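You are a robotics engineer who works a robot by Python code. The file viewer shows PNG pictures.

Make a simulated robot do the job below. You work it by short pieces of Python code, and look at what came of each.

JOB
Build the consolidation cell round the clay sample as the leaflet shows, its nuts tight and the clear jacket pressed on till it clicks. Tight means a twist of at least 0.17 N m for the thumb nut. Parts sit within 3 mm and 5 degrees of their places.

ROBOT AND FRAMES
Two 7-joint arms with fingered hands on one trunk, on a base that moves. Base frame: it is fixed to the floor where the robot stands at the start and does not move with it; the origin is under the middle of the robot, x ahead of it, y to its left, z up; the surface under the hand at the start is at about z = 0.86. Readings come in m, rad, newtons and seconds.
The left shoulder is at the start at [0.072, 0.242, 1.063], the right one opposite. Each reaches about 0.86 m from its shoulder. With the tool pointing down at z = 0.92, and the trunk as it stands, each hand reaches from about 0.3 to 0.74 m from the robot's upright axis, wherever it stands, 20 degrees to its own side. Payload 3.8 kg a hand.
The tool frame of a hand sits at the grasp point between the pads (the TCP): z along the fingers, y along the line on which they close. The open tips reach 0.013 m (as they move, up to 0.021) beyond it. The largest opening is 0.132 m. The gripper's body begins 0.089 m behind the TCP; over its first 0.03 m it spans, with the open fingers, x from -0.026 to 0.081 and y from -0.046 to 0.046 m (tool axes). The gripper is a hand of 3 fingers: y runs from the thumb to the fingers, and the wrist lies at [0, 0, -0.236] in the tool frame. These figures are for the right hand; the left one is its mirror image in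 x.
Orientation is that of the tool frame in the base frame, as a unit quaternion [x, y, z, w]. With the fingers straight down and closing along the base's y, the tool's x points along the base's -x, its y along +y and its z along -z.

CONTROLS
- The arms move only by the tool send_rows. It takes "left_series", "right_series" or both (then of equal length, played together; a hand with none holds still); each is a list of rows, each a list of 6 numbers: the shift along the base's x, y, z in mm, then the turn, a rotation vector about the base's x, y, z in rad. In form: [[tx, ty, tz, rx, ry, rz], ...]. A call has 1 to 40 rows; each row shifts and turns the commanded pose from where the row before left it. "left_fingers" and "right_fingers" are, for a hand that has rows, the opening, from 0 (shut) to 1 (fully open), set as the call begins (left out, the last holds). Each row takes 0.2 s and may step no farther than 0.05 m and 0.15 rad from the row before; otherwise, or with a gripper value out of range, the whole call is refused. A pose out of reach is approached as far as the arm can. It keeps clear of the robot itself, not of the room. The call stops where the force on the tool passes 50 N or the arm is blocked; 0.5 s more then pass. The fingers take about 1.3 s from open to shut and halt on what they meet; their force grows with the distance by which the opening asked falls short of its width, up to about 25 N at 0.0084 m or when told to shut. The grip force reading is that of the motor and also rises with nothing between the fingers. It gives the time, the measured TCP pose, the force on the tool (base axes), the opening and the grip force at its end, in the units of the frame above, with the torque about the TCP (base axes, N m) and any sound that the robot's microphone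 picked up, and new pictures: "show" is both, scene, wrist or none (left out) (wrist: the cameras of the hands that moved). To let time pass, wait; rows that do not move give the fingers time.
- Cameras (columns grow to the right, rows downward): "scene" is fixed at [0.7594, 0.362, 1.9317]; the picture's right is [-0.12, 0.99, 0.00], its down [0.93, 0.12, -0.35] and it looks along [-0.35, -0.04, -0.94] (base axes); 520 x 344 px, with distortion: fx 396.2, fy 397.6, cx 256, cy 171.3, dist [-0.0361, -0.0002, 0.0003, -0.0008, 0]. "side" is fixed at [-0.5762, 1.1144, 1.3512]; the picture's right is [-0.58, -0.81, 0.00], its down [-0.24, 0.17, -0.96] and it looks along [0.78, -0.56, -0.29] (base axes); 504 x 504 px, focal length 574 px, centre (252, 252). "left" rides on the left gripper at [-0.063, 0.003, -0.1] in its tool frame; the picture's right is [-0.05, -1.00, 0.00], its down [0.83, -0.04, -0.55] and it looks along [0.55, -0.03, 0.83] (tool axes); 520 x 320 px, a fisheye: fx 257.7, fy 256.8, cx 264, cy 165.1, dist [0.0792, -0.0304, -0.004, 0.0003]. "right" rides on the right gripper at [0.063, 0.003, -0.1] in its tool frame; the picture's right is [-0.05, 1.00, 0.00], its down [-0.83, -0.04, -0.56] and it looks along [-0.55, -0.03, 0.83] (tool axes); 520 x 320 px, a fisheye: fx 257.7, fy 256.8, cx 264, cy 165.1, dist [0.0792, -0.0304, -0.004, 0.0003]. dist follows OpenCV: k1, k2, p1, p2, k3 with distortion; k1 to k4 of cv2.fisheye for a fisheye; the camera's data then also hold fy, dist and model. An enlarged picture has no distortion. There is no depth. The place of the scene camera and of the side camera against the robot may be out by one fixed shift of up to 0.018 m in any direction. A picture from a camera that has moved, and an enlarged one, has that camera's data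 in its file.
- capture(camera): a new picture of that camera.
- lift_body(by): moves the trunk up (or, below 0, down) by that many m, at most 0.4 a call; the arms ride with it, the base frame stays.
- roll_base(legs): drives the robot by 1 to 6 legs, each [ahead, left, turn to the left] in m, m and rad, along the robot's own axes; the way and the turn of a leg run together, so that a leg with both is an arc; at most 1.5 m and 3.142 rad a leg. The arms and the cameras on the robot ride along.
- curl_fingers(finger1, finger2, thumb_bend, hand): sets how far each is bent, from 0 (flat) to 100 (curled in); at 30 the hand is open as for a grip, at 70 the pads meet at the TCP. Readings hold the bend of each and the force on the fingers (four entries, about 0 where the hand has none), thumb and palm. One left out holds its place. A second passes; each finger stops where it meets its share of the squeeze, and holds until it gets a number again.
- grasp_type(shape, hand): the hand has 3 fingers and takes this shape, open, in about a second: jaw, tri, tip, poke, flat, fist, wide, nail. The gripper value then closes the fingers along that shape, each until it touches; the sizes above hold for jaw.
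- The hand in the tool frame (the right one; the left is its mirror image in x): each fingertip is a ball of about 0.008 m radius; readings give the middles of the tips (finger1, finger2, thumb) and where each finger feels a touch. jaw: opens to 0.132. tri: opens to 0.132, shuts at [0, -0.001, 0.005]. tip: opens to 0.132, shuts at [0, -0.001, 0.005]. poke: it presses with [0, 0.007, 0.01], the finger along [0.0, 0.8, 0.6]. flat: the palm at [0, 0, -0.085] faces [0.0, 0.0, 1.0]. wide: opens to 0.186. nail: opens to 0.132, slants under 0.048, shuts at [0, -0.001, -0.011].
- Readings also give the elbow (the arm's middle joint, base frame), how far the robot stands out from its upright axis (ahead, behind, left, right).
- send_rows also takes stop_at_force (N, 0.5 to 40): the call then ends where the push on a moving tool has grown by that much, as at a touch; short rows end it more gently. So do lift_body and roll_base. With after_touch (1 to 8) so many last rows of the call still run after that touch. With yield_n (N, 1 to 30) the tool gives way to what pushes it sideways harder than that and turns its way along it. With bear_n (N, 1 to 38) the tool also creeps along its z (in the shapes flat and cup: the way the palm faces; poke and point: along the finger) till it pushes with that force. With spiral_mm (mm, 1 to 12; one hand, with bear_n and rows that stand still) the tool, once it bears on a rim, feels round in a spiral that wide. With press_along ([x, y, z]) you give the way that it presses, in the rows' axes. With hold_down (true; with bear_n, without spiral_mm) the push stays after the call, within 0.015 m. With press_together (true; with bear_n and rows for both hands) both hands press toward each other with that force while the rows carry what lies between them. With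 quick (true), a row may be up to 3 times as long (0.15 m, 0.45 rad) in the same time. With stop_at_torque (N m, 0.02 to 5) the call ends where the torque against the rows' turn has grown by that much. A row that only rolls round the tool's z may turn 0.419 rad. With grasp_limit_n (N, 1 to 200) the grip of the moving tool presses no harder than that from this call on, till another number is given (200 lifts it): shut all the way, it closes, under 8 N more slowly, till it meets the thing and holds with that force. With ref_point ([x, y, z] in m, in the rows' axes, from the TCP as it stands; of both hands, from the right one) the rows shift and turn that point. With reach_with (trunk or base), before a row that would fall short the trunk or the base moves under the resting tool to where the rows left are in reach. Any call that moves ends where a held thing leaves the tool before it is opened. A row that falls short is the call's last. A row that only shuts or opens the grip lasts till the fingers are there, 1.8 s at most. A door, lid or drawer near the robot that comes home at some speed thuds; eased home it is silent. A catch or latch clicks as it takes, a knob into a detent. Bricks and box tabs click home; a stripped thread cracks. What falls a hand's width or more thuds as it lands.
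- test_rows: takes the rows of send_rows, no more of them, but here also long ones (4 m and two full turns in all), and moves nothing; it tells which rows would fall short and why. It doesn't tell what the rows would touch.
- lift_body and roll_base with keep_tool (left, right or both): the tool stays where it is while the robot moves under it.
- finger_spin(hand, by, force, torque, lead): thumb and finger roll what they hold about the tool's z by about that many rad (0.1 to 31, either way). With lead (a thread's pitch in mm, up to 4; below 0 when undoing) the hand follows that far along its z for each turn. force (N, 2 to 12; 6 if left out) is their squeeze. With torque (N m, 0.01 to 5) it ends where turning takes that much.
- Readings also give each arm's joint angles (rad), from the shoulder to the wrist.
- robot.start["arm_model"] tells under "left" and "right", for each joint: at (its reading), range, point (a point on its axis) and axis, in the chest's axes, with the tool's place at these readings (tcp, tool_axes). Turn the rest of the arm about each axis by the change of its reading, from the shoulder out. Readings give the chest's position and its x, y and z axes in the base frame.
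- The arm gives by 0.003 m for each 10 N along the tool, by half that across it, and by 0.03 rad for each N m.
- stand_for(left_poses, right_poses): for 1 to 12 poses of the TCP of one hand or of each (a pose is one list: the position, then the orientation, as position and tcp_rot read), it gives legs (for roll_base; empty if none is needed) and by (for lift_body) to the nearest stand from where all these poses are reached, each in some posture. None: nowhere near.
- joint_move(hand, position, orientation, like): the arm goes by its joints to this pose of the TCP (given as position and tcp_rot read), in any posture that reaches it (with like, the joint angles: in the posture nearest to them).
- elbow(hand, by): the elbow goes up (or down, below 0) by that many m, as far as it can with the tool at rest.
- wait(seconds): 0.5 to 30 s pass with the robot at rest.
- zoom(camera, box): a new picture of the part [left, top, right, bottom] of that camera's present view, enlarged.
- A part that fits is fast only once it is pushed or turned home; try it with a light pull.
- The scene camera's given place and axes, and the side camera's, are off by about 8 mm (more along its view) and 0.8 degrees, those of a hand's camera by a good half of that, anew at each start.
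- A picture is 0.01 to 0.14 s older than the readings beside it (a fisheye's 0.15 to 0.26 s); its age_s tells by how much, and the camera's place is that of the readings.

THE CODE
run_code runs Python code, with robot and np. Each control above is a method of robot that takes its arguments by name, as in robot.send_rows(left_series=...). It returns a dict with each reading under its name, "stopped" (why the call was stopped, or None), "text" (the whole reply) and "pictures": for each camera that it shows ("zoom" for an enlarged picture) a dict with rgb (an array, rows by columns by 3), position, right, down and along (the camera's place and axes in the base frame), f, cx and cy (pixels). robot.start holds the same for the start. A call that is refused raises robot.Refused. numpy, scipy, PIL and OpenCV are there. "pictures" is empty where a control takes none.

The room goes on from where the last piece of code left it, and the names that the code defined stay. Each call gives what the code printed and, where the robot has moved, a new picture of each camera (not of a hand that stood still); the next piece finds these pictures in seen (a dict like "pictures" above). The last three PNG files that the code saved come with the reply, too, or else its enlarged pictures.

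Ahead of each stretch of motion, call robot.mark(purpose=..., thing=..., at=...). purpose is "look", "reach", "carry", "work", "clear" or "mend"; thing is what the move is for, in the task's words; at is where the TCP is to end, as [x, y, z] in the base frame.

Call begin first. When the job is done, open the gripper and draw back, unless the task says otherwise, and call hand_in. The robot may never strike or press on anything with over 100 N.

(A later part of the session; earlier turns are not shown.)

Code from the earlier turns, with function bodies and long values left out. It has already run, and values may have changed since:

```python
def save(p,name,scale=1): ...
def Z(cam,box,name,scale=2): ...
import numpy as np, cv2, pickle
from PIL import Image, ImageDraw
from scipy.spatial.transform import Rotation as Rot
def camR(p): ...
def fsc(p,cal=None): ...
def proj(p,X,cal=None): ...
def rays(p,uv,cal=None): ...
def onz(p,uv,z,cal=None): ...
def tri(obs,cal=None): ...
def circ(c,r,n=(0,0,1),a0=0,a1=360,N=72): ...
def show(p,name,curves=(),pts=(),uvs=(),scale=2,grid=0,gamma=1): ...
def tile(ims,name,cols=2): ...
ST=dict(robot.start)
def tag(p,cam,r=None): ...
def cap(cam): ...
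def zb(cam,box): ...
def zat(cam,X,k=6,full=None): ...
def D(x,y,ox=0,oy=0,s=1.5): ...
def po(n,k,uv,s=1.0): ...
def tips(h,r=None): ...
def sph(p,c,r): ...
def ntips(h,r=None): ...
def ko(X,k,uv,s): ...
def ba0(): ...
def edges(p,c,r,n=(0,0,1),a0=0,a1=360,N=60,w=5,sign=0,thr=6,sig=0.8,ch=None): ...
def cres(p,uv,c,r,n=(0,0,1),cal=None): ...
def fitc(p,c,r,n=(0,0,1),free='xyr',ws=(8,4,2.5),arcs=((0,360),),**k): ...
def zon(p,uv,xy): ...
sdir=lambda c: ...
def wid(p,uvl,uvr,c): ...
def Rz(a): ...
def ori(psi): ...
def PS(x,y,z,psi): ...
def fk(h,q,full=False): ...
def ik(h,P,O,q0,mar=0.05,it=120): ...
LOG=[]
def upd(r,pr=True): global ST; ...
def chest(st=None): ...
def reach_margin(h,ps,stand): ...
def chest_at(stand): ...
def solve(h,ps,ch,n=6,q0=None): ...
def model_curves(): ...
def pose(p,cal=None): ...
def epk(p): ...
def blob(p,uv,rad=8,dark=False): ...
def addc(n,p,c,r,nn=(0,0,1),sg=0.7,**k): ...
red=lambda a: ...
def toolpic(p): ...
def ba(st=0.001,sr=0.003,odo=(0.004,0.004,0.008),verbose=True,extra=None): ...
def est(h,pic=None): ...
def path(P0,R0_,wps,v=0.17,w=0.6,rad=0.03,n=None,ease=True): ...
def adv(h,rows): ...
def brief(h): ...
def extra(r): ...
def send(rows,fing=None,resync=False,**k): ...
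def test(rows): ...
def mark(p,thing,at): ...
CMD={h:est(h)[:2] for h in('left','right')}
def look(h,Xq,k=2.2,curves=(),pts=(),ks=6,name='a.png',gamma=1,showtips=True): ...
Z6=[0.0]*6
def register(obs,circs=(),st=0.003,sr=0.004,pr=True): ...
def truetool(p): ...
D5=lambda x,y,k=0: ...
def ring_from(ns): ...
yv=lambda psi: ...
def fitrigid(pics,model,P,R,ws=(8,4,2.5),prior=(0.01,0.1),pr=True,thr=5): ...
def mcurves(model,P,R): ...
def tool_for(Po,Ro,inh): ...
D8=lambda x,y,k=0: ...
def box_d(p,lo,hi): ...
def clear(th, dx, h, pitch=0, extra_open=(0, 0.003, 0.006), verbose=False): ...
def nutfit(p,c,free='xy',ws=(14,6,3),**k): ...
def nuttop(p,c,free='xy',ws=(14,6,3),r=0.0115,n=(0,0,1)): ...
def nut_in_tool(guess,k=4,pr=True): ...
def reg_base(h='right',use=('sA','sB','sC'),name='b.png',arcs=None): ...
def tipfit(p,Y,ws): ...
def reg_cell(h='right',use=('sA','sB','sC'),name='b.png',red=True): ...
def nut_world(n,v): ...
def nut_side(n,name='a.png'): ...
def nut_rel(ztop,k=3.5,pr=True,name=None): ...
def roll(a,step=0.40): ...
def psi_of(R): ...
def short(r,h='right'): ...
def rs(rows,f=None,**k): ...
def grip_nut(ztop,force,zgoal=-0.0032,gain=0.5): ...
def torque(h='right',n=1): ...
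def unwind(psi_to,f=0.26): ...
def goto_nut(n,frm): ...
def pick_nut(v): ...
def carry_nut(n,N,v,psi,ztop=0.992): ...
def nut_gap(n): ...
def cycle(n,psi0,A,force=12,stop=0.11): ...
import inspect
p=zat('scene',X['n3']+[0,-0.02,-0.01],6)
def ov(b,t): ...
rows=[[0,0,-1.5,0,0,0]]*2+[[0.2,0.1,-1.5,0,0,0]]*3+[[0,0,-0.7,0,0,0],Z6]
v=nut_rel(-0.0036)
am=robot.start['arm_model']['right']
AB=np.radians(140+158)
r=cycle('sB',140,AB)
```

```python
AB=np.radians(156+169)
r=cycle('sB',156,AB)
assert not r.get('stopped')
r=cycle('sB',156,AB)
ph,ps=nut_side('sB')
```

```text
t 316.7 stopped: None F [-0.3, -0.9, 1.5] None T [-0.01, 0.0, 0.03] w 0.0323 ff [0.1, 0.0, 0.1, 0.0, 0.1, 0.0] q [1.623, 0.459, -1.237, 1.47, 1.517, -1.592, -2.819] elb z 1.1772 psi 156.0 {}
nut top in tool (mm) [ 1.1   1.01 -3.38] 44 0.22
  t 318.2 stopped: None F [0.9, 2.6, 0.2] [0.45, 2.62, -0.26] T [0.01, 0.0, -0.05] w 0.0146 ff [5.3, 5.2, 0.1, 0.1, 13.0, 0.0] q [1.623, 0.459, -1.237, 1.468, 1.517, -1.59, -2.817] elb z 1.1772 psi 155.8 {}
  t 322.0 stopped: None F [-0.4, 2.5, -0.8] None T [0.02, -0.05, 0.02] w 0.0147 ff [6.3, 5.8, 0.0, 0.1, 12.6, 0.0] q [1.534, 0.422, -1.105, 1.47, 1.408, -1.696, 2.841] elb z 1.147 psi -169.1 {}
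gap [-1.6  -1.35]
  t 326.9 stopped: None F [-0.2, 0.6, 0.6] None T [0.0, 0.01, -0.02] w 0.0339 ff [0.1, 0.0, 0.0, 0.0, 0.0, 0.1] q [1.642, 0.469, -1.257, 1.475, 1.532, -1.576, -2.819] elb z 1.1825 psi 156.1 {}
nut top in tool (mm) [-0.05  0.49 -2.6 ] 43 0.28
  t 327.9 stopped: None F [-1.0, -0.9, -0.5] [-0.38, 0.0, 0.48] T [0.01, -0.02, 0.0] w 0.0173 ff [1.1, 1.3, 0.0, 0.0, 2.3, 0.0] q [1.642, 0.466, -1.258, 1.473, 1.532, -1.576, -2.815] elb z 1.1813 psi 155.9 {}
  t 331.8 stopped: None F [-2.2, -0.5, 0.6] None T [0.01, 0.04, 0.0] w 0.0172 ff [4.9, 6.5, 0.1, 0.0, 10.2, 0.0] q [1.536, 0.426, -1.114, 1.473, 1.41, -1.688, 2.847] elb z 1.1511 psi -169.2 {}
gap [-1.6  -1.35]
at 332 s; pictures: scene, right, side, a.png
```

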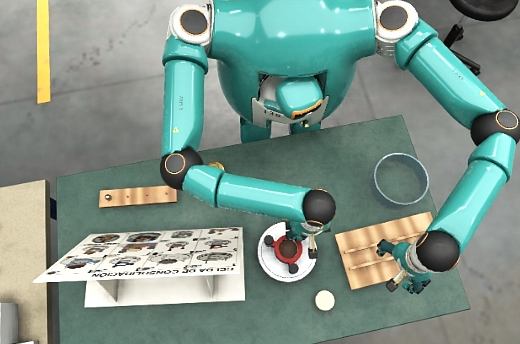

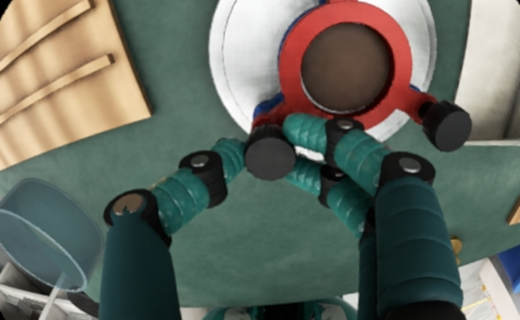

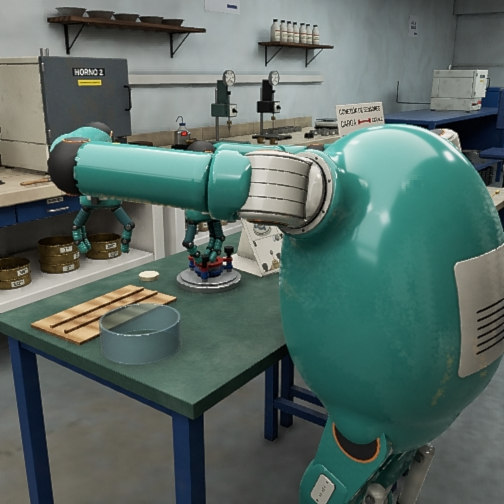

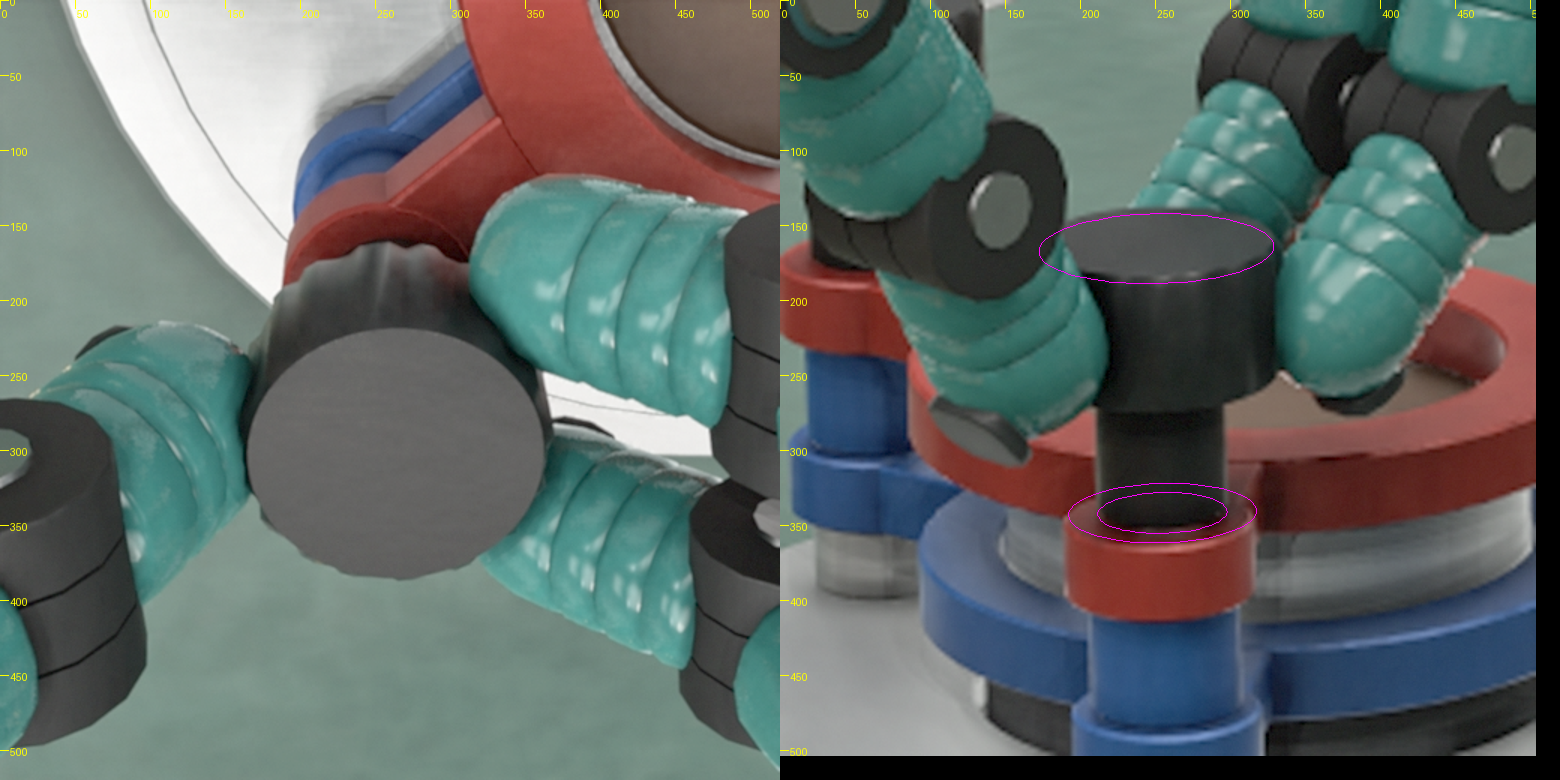

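```python
unwind(158)
grip_nut(-0.003,22,zgoal=-0.003,gain=0.7)
rows=[Z6,Z6]+roll(-4.0)[:-1]; done=-sum(r[5] for r in rows); rest=np.radians(158+171)-done; n=int(np.ceil(rest/0.09))
rows+=[[0,0,0,0,0,-rest/n]]*n
r=rs(rows,stop_at_torque=0.30)
ph,ps=nut_side('sB')
```

```text
t 336.6 stopped: None F [-0.3, 0.6, -0.6] None T [0.03, 0.0, 0.0] w 0.0333 ff [0.0, 0.1, 0.0, 0.1, 0.1, 0.1] q [1.635, 0.466, -1.253, 1.478, 1.525, -1.578, -2.85] elb z 1.1797 psi 158.1 {}
nut top in tool (mm) [ 1.01  1.04 -2.62] 43 0.23
  t 338.6 stopped: None F [2.5, 2.9, -0.2] [1.62, 2.33, 0.21] T [0.02, 0.03, -0.02] w 0.0154 ff [8.3, 10.3, 0.1, 0.0, 21.3, 0.0] q [1.634, 0.466, -1.253, 1.477, 1.522, -1.574, -2.847] elb z 1.1797 psi 157.9 {}
  t 348.4 stopped: stopped in row 34 (right hand): the torque grew by the amount asked; the commanded pose is now the measured one F [0.2, 0.8, -0.5] None T [-0.02, 0.0, 0.15] w 0.0153 ff [14.4, 10.9, 0.0, 0.0, 21.2, 0.1] q [1.538, 0.428, -1.115, 1.471, 1.414, -1.682, 2.831] elb z 1.1487 psi -168.4 {'stopped in row 34 (right hand)': 'the torque grew by the amount asked; the commanded pose is now the measured one'}
at 348 s; pictures: scene, side, a.png
```

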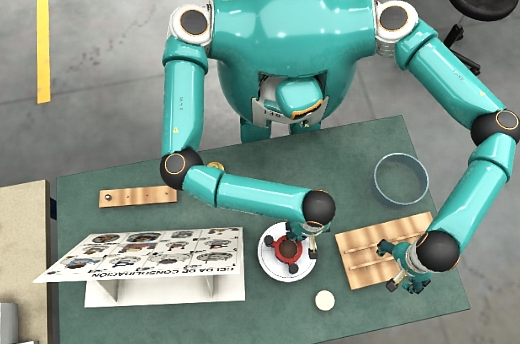

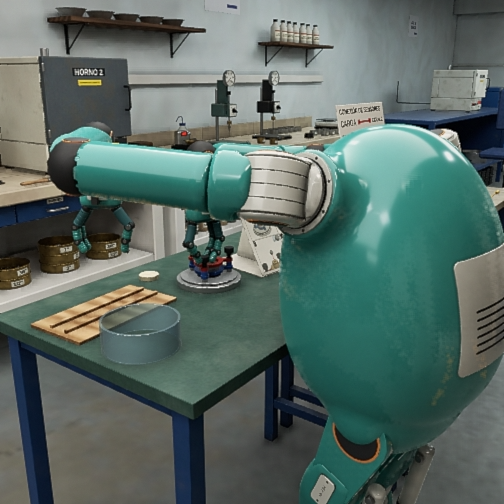

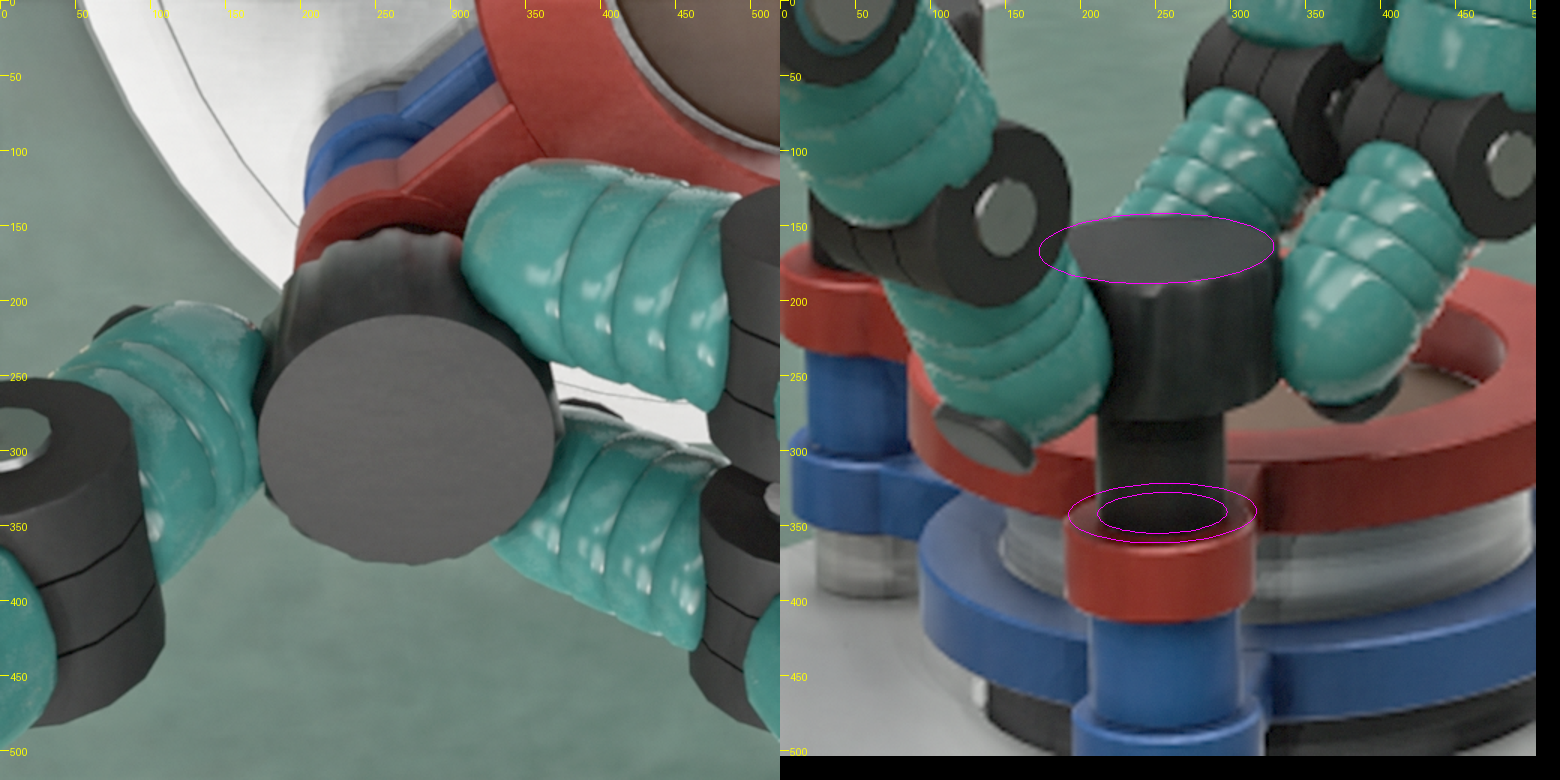

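```python
print([l for l in r['text'].split('\n') if 'allow' in l or 'sound' in l])
r=rs([[0,0,0,0,0,-0.04],[0,0,0,0,0,-0.04],[0,0,0,0,0,-0.025],Z6],stop_at_torque=0.25)
```

```text
["right joints allow a turn about the tool's z of: [0.175, -5.76]"]
  t 349.6 stopped: None F [0.0, 2.4, 0.1] None T [-0.05, 0.01, 0.34] w 0.0154 ff [15.0, 10.0, 0.0, 0.0, 22.5, 0.1] q [1.534, 0.424, -1.108, 1.471, 1.408, -1.691, 2.934] elb z 1.1493 psi -174.3 {}
at 350 s; pictures: scene, right, side
```

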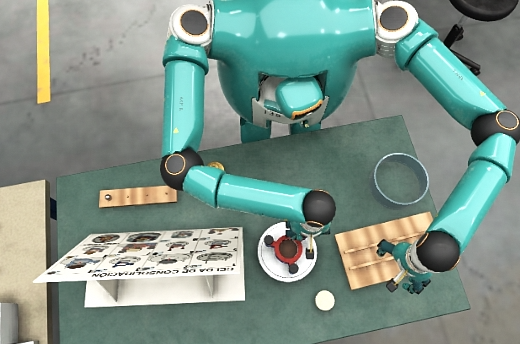

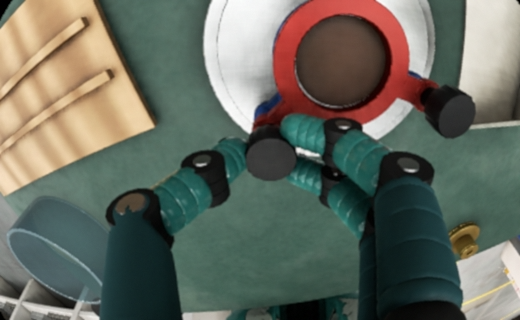

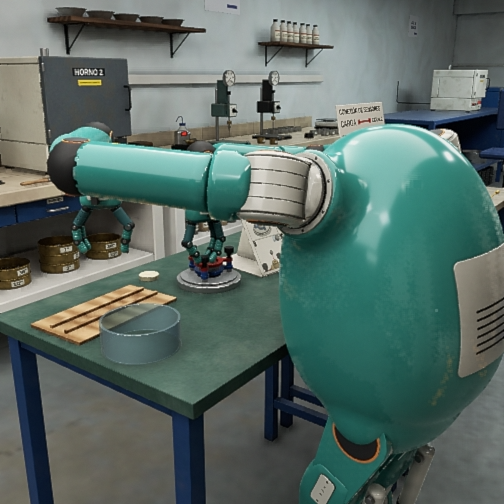

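```python
import types
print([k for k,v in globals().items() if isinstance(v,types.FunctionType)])
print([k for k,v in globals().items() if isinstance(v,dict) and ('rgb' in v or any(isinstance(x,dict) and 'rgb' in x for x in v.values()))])
import os; print(sorted(os.listdir('.'))[:400])
print(ST['left_fingertips'],ST['left_gripper_width'],{k:v for k,v in ST.items() if 'left' in k})
```

```text
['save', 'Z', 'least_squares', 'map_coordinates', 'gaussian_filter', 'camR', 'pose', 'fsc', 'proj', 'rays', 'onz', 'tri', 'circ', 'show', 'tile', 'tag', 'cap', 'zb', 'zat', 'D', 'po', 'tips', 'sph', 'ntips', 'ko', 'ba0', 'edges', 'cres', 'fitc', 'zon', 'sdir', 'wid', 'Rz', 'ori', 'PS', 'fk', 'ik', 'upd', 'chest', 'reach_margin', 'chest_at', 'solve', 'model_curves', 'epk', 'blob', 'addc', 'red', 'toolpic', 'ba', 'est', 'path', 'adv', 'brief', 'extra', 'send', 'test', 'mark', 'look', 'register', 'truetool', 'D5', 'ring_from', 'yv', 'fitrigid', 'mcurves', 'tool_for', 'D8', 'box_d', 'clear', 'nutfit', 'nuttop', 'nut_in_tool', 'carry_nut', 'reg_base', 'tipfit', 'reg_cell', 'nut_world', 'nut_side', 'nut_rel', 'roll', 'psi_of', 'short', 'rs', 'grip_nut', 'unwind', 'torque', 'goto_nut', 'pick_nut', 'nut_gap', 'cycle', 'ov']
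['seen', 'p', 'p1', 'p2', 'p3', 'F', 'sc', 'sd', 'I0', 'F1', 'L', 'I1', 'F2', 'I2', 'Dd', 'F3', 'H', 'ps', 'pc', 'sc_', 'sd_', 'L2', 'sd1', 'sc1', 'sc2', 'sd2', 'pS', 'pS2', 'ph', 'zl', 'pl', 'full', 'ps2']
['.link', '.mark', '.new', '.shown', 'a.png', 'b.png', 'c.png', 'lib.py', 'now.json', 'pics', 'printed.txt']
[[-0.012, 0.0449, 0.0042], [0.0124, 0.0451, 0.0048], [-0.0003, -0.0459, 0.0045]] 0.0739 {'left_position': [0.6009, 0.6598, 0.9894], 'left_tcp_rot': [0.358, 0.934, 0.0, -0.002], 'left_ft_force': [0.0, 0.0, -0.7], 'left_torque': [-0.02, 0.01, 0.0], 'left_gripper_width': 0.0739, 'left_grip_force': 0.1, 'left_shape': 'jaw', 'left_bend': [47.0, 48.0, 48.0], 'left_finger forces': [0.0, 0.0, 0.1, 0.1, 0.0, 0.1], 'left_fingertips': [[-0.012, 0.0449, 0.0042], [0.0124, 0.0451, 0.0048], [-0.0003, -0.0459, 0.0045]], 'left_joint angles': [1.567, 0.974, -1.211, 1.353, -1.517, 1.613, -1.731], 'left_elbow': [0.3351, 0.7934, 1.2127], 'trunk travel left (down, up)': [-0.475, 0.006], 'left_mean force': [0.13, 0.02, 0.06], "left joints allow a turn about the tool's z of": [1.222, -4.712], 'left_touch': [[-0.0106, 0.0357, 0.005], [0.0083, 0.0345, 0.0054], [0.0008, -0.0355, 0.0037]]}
at 350 s; pictures: none, as the robot has not moved
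```

```python
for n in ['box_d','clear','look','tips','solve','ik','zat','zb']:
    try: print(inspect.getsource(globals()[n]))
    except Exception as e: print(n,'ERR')
print(len(os.listdir('pics')), sorted(os.listdir('pics'))[:60])
Pl=est('left')[0]
p=zat('side',Pl+[0,0,0.03],5); p2=zat('left',Pl+[0,0,0.02],0.8)
tile([show(p,None,scale=1.7,gamma=0.6,grid=50),show(cap('left'),None,scale=1.7,gamma=0.6,grid=50)],'a.png')
```

```text
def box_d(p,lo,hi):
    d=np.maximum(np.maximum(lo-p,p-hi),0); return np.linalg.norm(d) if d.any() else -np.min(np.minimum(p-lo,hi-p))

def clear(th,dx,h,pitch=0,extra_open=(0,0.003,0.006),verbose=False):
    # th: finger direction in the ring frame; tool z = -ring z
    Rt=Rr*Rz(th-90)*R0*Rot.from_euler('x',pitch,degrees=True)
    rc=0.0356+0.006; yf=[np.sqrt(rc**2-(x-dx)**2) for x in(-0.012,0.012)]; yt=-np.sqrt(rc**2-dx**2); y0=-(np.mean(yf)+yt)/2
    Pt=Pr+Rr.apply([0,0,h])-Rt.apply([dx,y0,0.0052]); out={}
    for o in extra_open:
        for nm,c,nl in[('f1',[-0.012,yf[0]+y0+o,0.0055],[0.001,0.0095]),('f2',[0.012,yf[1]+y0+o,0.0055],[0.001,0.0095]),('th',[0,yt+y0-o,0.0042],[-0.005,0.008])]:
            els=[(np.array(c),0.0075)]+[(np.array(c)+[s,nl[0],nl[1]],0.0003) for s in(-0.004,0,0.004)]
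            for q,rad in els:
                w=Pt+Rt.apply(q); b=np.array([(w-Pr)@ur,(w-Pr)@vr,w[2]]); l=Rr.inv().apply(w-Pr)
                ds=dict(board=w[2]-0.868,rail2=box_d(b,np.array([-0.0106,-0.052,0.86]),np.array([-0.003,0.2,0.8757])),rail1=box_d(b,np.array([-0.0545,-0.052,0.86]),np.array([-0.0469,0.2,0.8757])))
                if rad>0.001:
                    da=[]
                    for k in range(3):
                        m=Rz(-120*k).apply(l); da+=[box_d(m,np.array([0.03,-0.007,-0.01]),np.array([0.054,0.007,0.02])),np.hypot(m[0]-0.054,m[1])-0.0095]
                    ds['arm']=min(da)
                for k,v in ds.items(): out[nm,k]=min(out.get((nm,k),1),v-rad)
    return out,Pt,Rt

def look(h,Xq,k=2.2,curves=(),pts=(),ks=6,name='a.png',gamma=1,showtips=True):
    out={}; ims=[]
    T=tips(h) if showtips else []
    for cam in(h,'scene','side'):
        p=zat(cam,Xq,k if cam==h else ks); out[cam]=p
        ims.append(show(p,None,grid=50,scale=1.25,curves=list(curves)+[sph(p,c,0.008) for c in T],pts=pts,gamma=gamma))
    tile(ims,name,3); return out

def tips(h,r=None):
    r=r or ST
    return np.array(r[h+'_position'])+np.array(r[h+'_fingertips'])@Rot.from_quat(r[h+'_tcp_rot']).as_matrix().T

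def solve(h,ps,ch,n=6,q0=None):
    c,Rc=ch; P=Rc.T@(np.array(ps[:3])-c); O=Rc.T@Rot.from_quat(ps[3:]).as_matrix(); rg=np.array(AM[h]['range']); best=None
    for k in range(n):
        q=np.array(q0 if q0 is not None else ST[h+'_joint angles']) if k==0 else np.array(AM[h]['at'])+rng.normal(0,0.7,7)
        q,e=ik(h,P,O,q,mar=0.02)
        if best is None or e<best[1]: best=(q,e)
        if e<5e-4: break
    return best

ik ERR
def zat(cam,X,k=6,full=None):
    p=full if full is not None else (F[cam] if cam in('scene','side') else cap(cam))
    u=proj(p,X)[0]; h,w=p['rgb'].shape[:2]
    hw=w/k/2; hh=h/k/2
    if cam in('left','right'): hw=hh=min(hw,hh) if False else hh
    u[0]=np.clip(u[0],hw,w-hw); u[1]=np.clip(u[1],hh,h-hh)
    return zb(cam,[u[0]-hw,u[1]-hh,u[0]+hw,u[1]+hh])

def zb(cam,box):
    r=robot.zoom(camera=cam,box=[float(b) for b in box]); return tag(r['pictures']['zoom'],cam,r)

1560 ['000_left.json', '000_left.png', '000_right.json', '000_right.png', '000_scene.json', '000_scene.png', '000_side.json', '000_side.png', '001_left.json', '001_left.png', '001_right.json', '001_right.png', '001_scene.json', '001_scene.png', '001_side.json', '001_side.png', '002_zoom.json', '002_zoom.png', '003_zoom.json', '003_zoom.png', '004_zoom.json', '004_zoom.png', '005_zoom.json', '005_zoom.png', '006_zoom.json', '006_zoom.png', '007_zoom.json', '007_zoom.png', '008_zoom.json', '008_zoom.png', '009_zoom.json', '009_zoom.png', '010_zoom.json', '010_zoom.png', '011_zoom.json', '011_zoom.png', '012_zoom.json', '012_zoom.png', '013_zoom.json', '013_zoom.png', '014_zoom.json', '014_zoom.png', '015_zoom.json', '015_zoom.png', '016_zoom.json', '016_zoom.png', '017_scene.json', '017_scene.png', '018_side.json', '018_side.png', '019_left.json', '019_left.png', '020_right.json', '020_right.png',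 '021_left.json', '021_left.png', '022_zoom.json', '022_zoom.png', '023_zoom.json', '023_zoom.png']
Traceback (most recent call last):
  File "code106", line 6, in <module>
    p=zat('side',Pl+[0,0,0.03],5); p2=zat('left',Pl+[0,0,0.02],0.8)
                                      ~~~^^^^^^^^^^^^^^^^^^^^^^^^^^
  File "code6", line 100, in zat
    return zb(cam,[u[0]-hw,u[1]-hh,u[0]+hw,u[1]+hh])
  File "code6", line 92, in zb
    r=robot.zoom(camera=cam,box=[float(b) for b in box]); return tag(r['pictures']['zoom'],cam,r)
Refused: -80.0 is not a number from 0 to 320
at 350 s; pictures: 711_zoom.png
```

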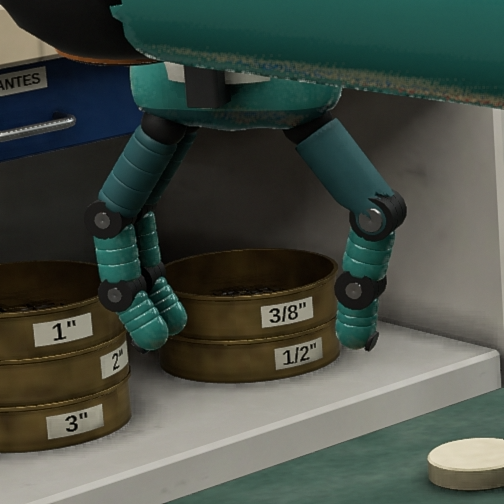

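```python
import json,glob
fl=sorted(glob.glob('pics/*_left.png')); print(len(fl))
print(json.load(open(fl[5].replace('.png','.json'))))
ims=[]; last=None
for f in fl:
    j=json.load(open(f.replace('.png','.json'))); pos=np.round(j['position'],3)
    if last is not None and np.abs(pos-last).max()<0.002: continue
    last=pos; im=Image.open(f).convert('RGB').resize((312,192)); ImageDraw.Draw(im).text((5,5),f[5:8],fill=(255,0,255)); ims.append(im)
print(len(ims)); W=5; out=Image.new('RGB',(312*W,192*((len(ims)+W-1)//W)))
for i,im in enumerate(ims): out.paste(im,(312*(i%W),192*(i//W)))
out.save('a.png')
for l in LOG:
    if 'left_fingertips' in l and l.get('time_s',0)<100: print(l['time_s'],l['left_gripper_width'],l['left_fingertips'],l['left_position'],l.get('left_bend'))
```

```text
117
{'position': [0.4336, 0.4863, 1.2831], 'right': [0.0531, -0.9986, -0.0], 'down': [-0.8315, -0.0442, 0.5537], 'along': [-0.5529, -0.0294, -0.8327], 'f': 257.7, 'cx': 264.0, 'cy': 165.1, 'fy': 256.8, 'dist': [0.0792, -0.0304, -0.004, 0.0003], 'model': 'fisheye', 'age_s': 0.228}
16
1.8 0.1318 [[-0.0123, 0.075, 0.0047], [0.0121, 0.0738, 0.0047], [-0.0002, -0.0745, 0.0039]] [0.3735, 0.4826, 1.2811] [30.0, 30.0, 30.0]
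6.3 0.1318 [[-0.0123, 0.075, 0.0047], [0.0121, 0.0738, 0.0047], [-0.0002, -0.0745, 0.0039]] [0.3867, 0.8811, 1.2832] [30.0, 30.0, 30.0]
9.0 0.1318 [[-0.0123, 0.075, 0.0047], [0.0121, 0.0738, 0.0047], [-0.0002, -0.0745, 0.0039]] [0.3865, 0.8807, 1.2837] [30.0, 30.0, 30.0]
9.5 0.1318 [[-0.0123, 0.075, 0.0047], [0.0121, 0.0738, 0.0047], [-0.0002, -0.0745, 0.0039]] [0.3866, 0.8808, 1.2835] [30.0, 30.0, 30.0]
11.2 0.1318 [[-0.0123, 0.075, 0.0047], [0.0121, 0.0738, 0.0047], [-0.0002, -0.0745, 0.0039]] [0.3865, 0.8808, 1.2837] [30.0, 30.0, 30.0]
12.9 0.1318 [[-0.0123, 0.075, 0.0047], [0.0121, 0.0738, 0.0047], [-0.0002, -0.0745, 0.0039]] [0.3866, 0.8808, 1.2836] [30.0, 30.0, 30.0]
16.6 0.1318 [[-0.0123, 0.075, 0.0047], [0.0121, 0.0738, 0.0047], [-0.0002, -0.0745, 0.0039]] [0.3866, 0.8808, 1.2836] [30.0, 30.0, 30.0]
18.0 0.1318 [[-0.0123, 0.075, 0.0047], [0.0121, 0.0738, 0.0047], [-0.0002, -0.0745, 0.0039]] [0.3866, 0.8806, 1.2835] [30.0, 30.0, 30.0]
19.9 0.1318 [[-0.0123, 0.075, 0.0047], [0.0121, 0.0738, 0.0047], [-0.0002, -0.0745, 0.0039]] [0.3865, 0.8808, 1.2834] [30.0, 30.0, 30.0]
22.8 0.1318 [[-0.0123, 0.075, 0.0047], [0.0121, 0.0738, 0.0047], [-0.0002, -0.0745, 0.0039]] [0.3866, 0.8809, 1.2834] [30.0, 30.0, 30.0]
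26.6 0.1318 [[-0.0123, 0.075, 0.0047], [0.0121, 0.0738, 0.0047], [-0.0002, -0.0745, 0.0039]] [0.5211, 0.7319, 0.9892] [30.0, 30.0, 30.0]
28.4 0.1041 [[-0.0121, 0.0599, 0.0058], [0.0121, 0.0604, 0.0051], [-0.0003, -0.062, 0.0044]] [0.5265, 0.728, 0.923] [38.0, 38.0, 39.0]
29.8 0.1051 [[-0.0121, 0.0599, 0.0058], [0.0121, 0.0604, 0.0051], [-0.0003, -0.062, 0.0044]] [0.5267, 0.727, 0.8852] [38.0, 38.0, 38.0]
31.3 0.0768 [[-0.0116, 0.0408, 0.006], [0.0122, 0.0423, 0.0063], [0.0, -0.0421, 0.0049]] [0.5271, 0.7271, 0.8854] [50.0, 49.0, 45.0]
32.0 0.0584 [[-0.0121, 0.0405, 0.0051], [0.0117, 0.0333, 0.0049], [0.0006, -0.0376, 0.0038]] [0.5272, 0.726, 0.8858] [50.0, 55.0, 52.0]
33.4 0.0577 [[-0.0121, 0.0405, 0.0051], [0.0112, 0.032, 0.0051], [0.0006, -0.0376, 0.0038]] [0.5259, 0.7264, 0.8972] [50.0, 56.0, 52.0]
37.5 0.0577 [[-0.0121, 0.0405, 0.0051], [0.0112, 0.032, 0.0051], [0.0006, -0.0376, 0.0038]] [0.56, 0.418, 0.9413] [50.0, 56.0, 52.0]
40.5 0.0577 [[-0.0121, 0.0405, 0.0051], [0.0113, 0.0305, 0.0046], [0.0006, -0.0376, 0.0038]] [0.558, 0.4159, 0.8997] [50.0, 56.0, 52.0]
41.7 0.0749 [[-0.0119, 0.0462, 0.0052], [0.0118, 0.0448, 0.0054], [0.0002, -0.0469, 0.0041]] [0.558, 0.4159, 0.9] [47.0, 48.0, 48.0]
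45.4 0.0764 [[-0.0118, 0.0467, 0.0047], [0.0121, 0.0461, 0.005], [0.0002, -0.0469, 0.0041]] [0.5926, 0.6266, 0.9143] [47.0, 47.0, 47.0]
46.8 0.0764 [[-0.0118, 0.0467, 0.0047], [0.0121, 0.0461, 0.005], [0.0002, -0.0469, 0.0041]] [0.5928, 0.6269, 0.9145] [47.0, 47.0, 47.0]
48.3 0.0764 [[-0.0118, 0.0467, 0.0047], [0.0121, 0.0461, 0.005], [0.0002, -0.0469, 0.0041]] [0.5927, 0.6268, 0.9145] [47.0, 47.0, 47.0]
52.1 0.0764 [[-0.0118, 0.0467, 0.0047], [0.0121, 0.0461, 0.005], [0.0002, -0.0469, 0.0041]] [0.5928, 0.6268, 0.9143] [47.0, 47.0, 47.0]
53.7 0.0764 [[-0.0118, 0.0467, 0.0047], [0.0121, 0.0461, 0.005], [0.0002, -0.0469, 0.0041]] [0.5927, 0.6269, 0.9145] [47.0, 47.0, 47.0]
55.0 0.0764 [[-0.0118, 0.0467, 0.0047], [0.0121, 0.0461, 0.005], [0.0002, -0.0469, 0.0041]] [0.5927, 0.6268, 0.9144] [47.0, 47.0, 47.0]
58.8 0.0764 [[-0.0118, 0.0467, 0.0047], [0.0121, 0.0461, 0.005], [0.0002, -0.0469, 0.0041]] [0.5877, 0.626, 0.8865] [47.0, 47.0, 47.0]
60.2 0.0648 [[-0.0119, 0.0416, 0.005], [0.0121, 0.0402, 0.0046], [-0.0003, -0.0411, 0.0041]] [0.5876, 0.626, 0.8865] [50.0, 50.0, 51.0]
63.9 0.0647 [[-0.0119, 0.0416, 0.005], [0.0118, 0.0393, 0.0051], [-0.0003, -0.0411, 0.0041]] [0.5722, 0.4059, 0.9445] [50.0, 50.0, 51.0]
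66.1 0.0647 [[-0.0119, 0.0416, 0.005], [0.0118, 0.0393, 0.0051], [-0.0003, -0.0411, 0.0041]] [0.5715, 0.4087, 0.9201] [50.0, 50.0, 51.0]
67.1 0.0738 [[-0.012, 0.0449, 0.0042], [0.0124, 0.0451, 0.0048], [-0.0003, -0.0459, 0.0045]] [0.5714, 0.4088, 0.92] [47.0, 48.0, 48.0]
70.0 0.0739 [[-0.012, 0.0449, 0.0042], [0.0124, 0.0451, 0.0048], [-0.0003, -0.0459, 0.0045]] [0.6002, 0.658, 0.9901] [47.0, 48.0, 48.0]
70.9 0.0739 [[-0.012, 0.0449, 0.0042], [0.0124, 0.0451, 0.0048], [-0.0003, -0.0459, 0.0045]] [0.6006, 0.6582, 0.9898] [47.0, 48.0, 48.0]
73.1 0.0739 [[-0.012, 0.0449, 0.0042], [0.0124, 0.0451, 0.0048], [-0.0003, -0.0459, 0.0045]] [0.6006, 0.6583, 0.9899] [47.0, 48.0, 48.0]
74.2 0.0739 [[-0.012, 0.0449, 0.0042], [0.0124, 0.0451, 0.0048], [-0.0003, -0.0459, 0.0045]] [0.6007, 0.6582, 0.9896] [47.0, 48.0, 48.0]
78.8 0.0739 [[-0.012, 0.0449, 0.0042], [0.0124, 0.0451, 0.0048], [-0.0003, -0.0459, 0.0045]] [0.6006, 0.6582, 0.99] [47.0, 48.0, 48.0]
80.6 0.0739 [[-0.012, 0.0449, 0.0042], [0.0124, 0.0451, 0.0048], [-0.0003, -0.0459, 0.0045]] [0.6006, 0.6579, 0.9899] [47.0, 48.0, 48.0]
81.1 0.0739 [[-0.012, 0.0449, 0.0042], [0.0124, 0.0451, 0.0048], [-0.0003, -0.0459, 0.0045]] [0.6006, 0.658, 0.9899] [47.0, 48.0, 48.0]
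81.4 0.0739 [[-0.012, 0.0449, 0.0042], [0.0124, 0.0451, 0.0048], [-0.0003, -0.0459, 0.0045]] [0.6006, 0.6581, 0.9898] [47.0, 48.0, 48.0]
at 350 s; pictures: a.png
```

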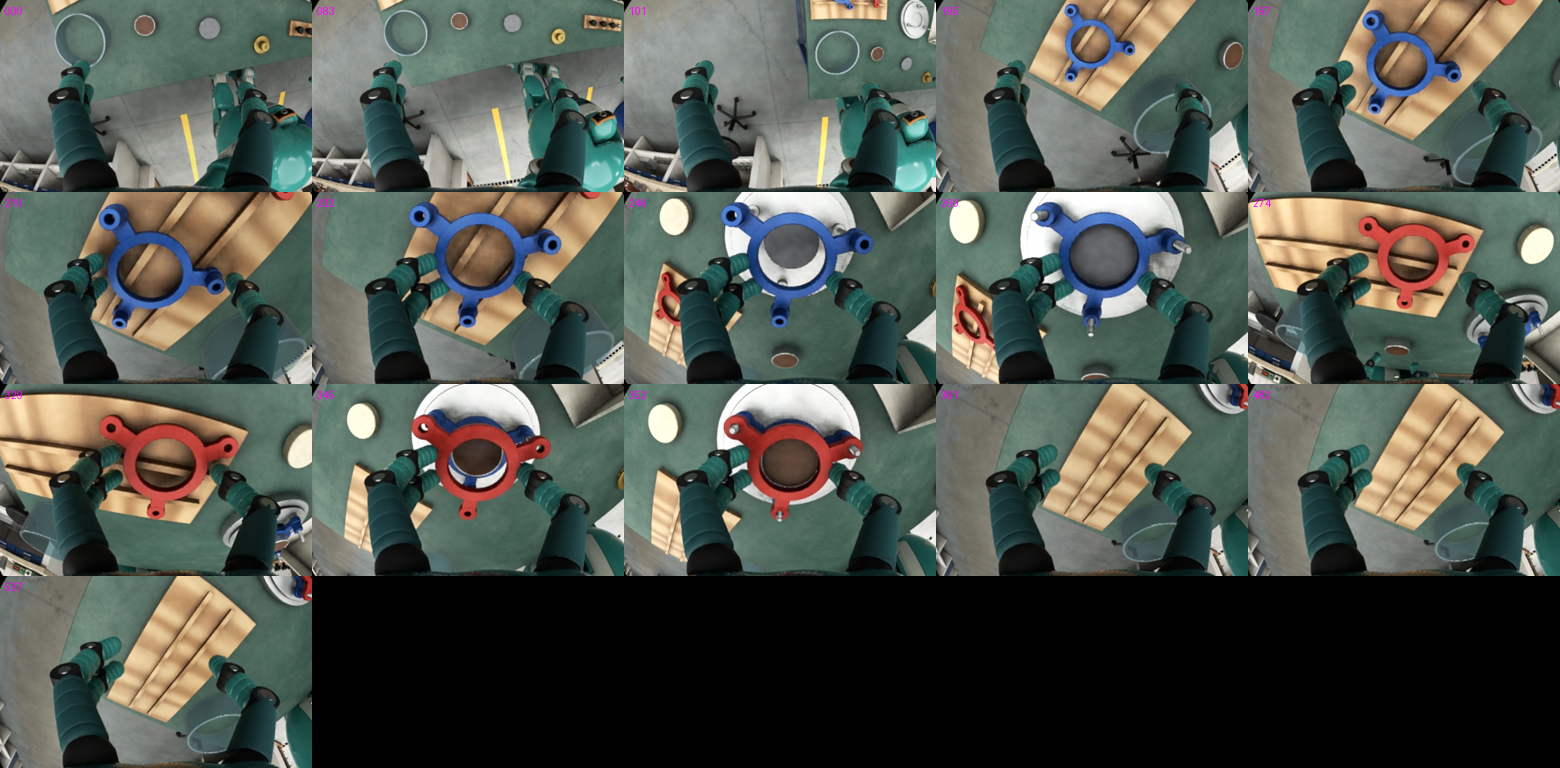

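```python
fl=sorted(glob.glob('pics/*_zoom.png')); ims=[]
for f in fl:
    j=json.load(open(f.replace('.png','.json'))); i=int(f[5:8])
    if j['position'][0]<-0.4 and 105<i<345:
        im=Image.open(f).convert('RGB').resize((252,252)); ImageDraw.Draw(im).text((5,5),f[5:8],fill=(255,0,255)); ims.append(im)
print(len(ims)); W=7; out=Image.new('RGB',(252*W,252*((len(ims)+W-1)//W)))
for i,im in enumerate(ims): out.paste(im,(252*(i%W),252*(i//W)))
out.save('a.png')
for l in LOG:
    if 'right_fingertips' in l and 5<l.get('time_s',0)<60: print(l['time_s'],l['right_gripper_width'],l['right_fingertips'],l['right_position'],l.get('right_bend'),round(psi_of(Rot.from_quat(l['right_tcp_rot']))))
```

```text
27
6.3 0.1319 [[0.0117, 0.074, 0.0052], [-0.0118, 0.0747, 0.0058], [0.0005, -0.0752, 0.0038]] [0.4398, 0.4735, 1.1695] [30.0, 30.0, 30.0] 8
9.0 0.0744 [[0.0117, 0.0454, 0.0063], [-0.0115, 0.0444, 0.0059], [0.0004, -0.046, 0.0046]] [0.3871, 0.3565, 0.9166] [48.0, 48.0, 48.0] 10
9.5 0.0744 [[0.0117, 0.0454, 0.0063], [-0.0115, 0.0444, 0.0059], [0.0004, -0.046, 0.0046]] [0.387, 0.3565, 0.9163] [48.0, 48.0, 48.0] 10
11.2 0.0743 [[0.013, 0.045, 0.0047], [-0.012, 0.045, 0.0054], [0.0004, -0.046, 0.0046]] [0.3788, 0.4179, 0.8745] [48.0, 48.0, 48.0] 10
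12.9 0.0518 [[0.0118, 0.0345, 0.0056], [-0.0124, 0.0345, 0.005], [0.0008, -0.0344, 0.0035]] [0.3804, 0.4177, 0.8744] [54.0, 54.0, 55.0] 10
16.6 0.0518 [[0.0118, 0.0345, 0.0056], [-0.0124, 0.0345, 0.005], [0.0008, -0.0344, 0.0035]] [0.5751, 0.4071, 0.9029] [54.0, 54.0, 55.0] 10
18.0 0.0518 [[0.0121, 0.0336, 0.0051], [-0.0124, 0.0345, 0.005], [-0.0003, -0.0354, 0.0038]] [0.5734, 0.4056, 0.897] [55.0, 54.0, 54.0] 10
19.9 0.0672 [[0.0114, 0.0427, 0.006], [-0.0123, 0.0421, 0.0049], [0.0002, -0.0419, 0.0041]] [0.5702, 0.4076, 0.8965] [49.0, 49.0, 50.0] 10
22.8 0.0663 [[0.012, 0.0422, 0.0059], [-0.011, 0.0405, 0.0049], [0.0002, -0.0419, 0.0041]] [0.4087, 0.3392, 0.9994] [50.0, 50.0, 50.0] 10
26.6 0.0663 [[0.012, 0.0422, 0.0059], [-0.011, 0.0405, 0.0049], [0.0002, -0.0419, 0.0041]] [0.4087, 0.3391, 0.9993] [50.0, 50.0, 50.0] 10
28.4 0.0663 [[0.012, 0.0422, 0.0059], [-0.011, 0.0405, 0.0049], [0.0002, -0.0419, 0.0041]] [0.4089, 0.339, 0.9991] [50.0, 50.0, 50.0] 10
29.8 0.0663 [[0.012, 0.0422, 0.0059], [-0.011, 0.0405, 0.0049], [0.0002, -0.0419, 0.0041]] [0.4089, 0.339, 0.9992] [50.0, 50.0, 50.0] 10
31.3 0.0663 [[0.012, 0.0422, 0.0059], [-0.011, 0.0405, 0.0049], [0.0002, -0.0419, 0.0041]] [0.4089, 0.339, 0.9991] [50.0, 50.0, 50.0] 10
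32.0 0.0663 [[0.012, 0.0422, 0.0059], [-0.011, 0.0405, 0.0049], [0.0002, -0.0419, 0.0041]] [0.4089, 0.3389, 0.9989] [50.0, 50.0, 50.0] 10
33.4 0.0663 [[0.012, 0.0422, 0.0059], [-0.011, 0.0405, 0.0049], [0.0002, -0.0419, 0.0041]] [0.409, 0.3389, 0.9992] [50.0, 50.0, 50.0] 10
37.5 0.0663 [[0.012, 0.0422, 0.0059], [-0.011, 0.0405, 0.0049], [0.0002, -0.0419, 0.0041]] [0.4089, 0.3389, 0.9992] [50.0, 50.0, 50.0] 10
40.5 0.0663 [[0.012, 0.0422, 0.0059], [-0.011, 0.0405, 0.0049], [0.0002, -0.0419, 0.0041]] [0.4089, 0.339, 0.9991] [50.0, 50.0, 50.0] 10
41.7 0.0663 [[0.012, 0.0422, 0.0059], [-0.011, 0.0405, 0.0049], [0.0002, -0.0419, 0.0041]] [0.4089, 0.3389, 0.9991] [50.0, 50.0, 50.0] 10
45.4 0.0663 [[0.012, 0.0422, 0.0059], [-0.011, 0.0405, 0.0049], [0.0002, -0.0419, 0.0041]] [0.3779, 0.5285, 0.9102] [50.0, 50.0, 50.0] 10
46.8 0.0663 [[0.012, 0.0422, 0.0059], [-0.011, 0.0405, 0.0049], [0.0002, -0.0419, 0.0041]] [0.3798, 0.528, 0.8815] [50.0, 50.0, 50.0] 10
48.3 0.046 [[0.0118, 0.0308, 0.0045], [-0.0116, 0.0318, 0.0053], [-0.0001, -0.0321, 0.0039]] [0.3796, 0.528, 0.8814] [56.0, 55.0, 56.0] 10
52.1 0.046 [[0.0118, 0.0308, 0.0045], [-0.0116, 0.0318, 0.0053], [-0.0001, -0.0321, 0.0039]] [0.5719, 0.4061, 0.9242] [56.0, 56.0, 56.0] 10
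53.7 0.046 [[0.0118, 0.0308, 0.0045], [-0.0116, 0.0318, 0.0053], [-0.0001, -0.0321, 0.0039]] [0.5716, 0.4063, 0.9133] [56.0, 56.0, 56.0] 10
55.0 0.0587 [[0.0117, 0.0384, 0.005], [-0.0116, 0.0378, 0.0058], [0.0006, -0.0385, 0.0043]] [0.5726, 0.4059, 0.9113] [51.0, 52.0, 53.0] 10
58.8 0.0579 [[0.0124, 0.038, 0.0051], [-0.0122, 0.0366, 0.0052], [0.0006, -0.0385, 0.0043]] [0.4538, 0.0516, 0.951] [52.0, 52.0, 53.0] -30
at 350 s; pictures: a.png
```

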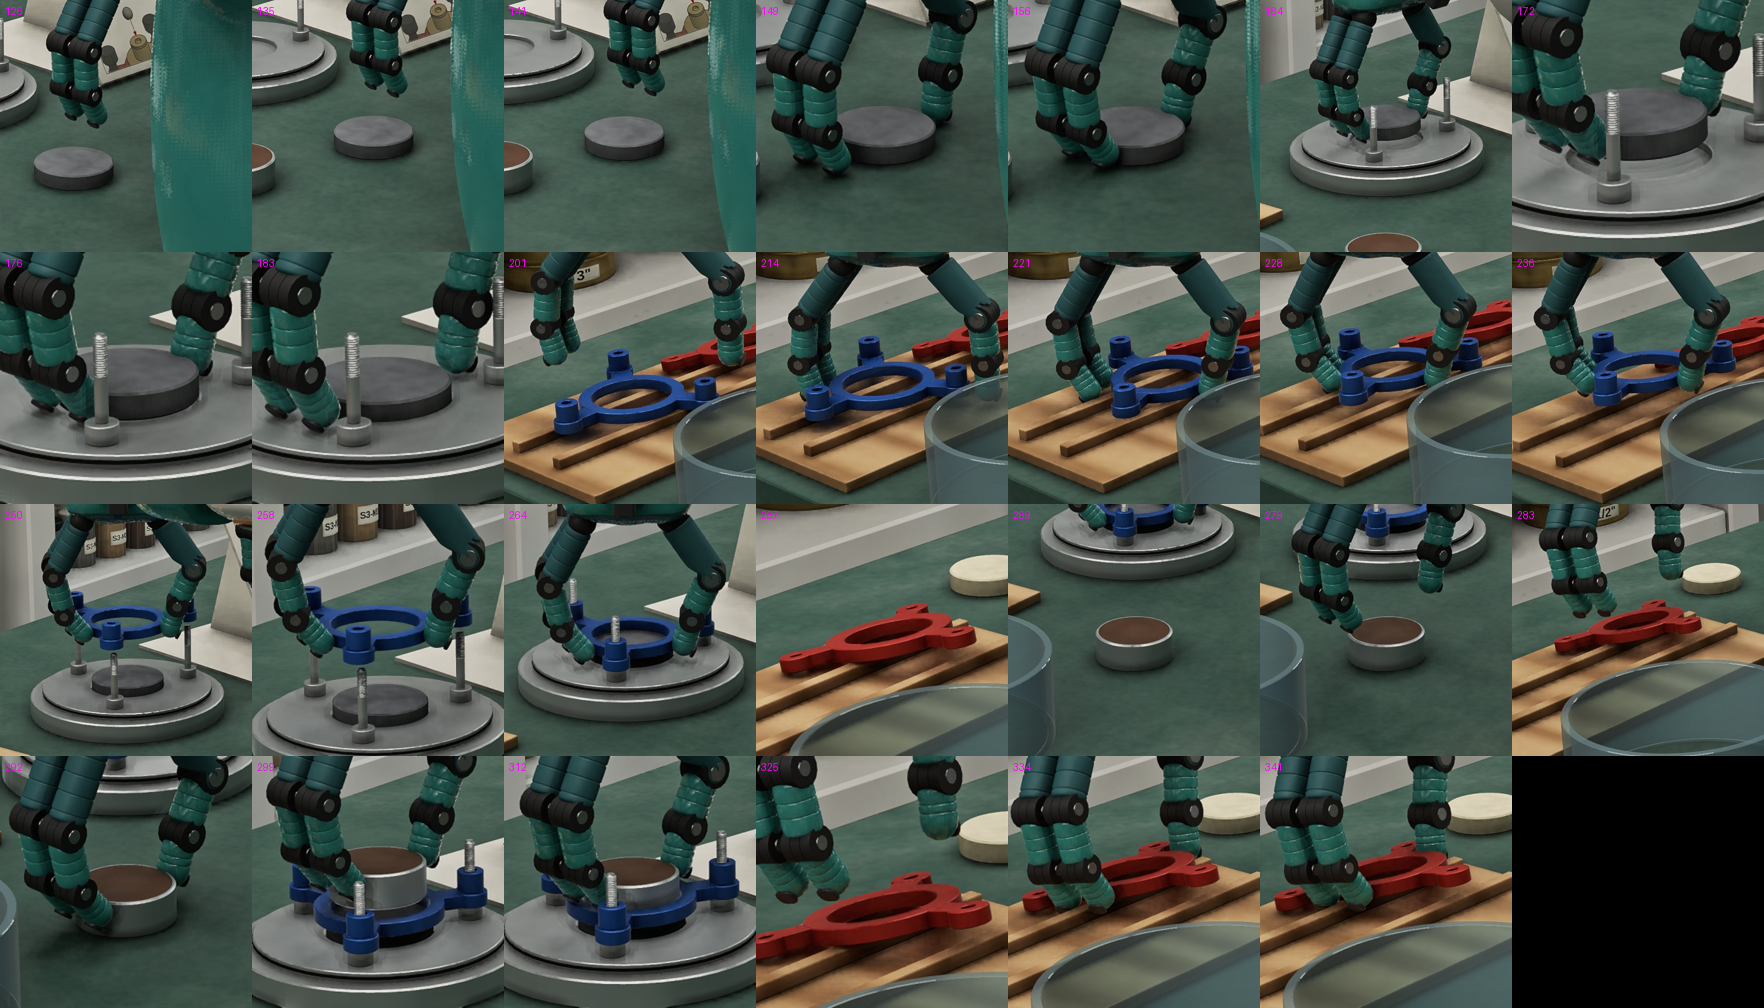

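```python
def loadp(i,cam):
    f=glob.glob('pics/%03d_*.png'%i)[0]; j=json.load(open(f.replace('.png','.json'))); j['rgb']=np.asarray(Image.open(f).convert('RGB')); j['cam']=cam; return j
print(p.keys())
pa=loadp(299,'side'); pb=loadp(258,'side')
for k in p:
    if k not in pa: pa[k]=p[k]; pb[k]=p[k]; print(k)
tile([show(pa,None,scale=1.8,gamma=0.6,grid=50),show(pb,None,scale=1.8,gamma=0.6,grid=50)],'a.png')
```

```text
dict_keys(['position', 'right', 'down', 'along', 'f', 'cx', 'cy', 'age_s', 'rgb', 'cam'])
at 350 s; pictures: a.png
```

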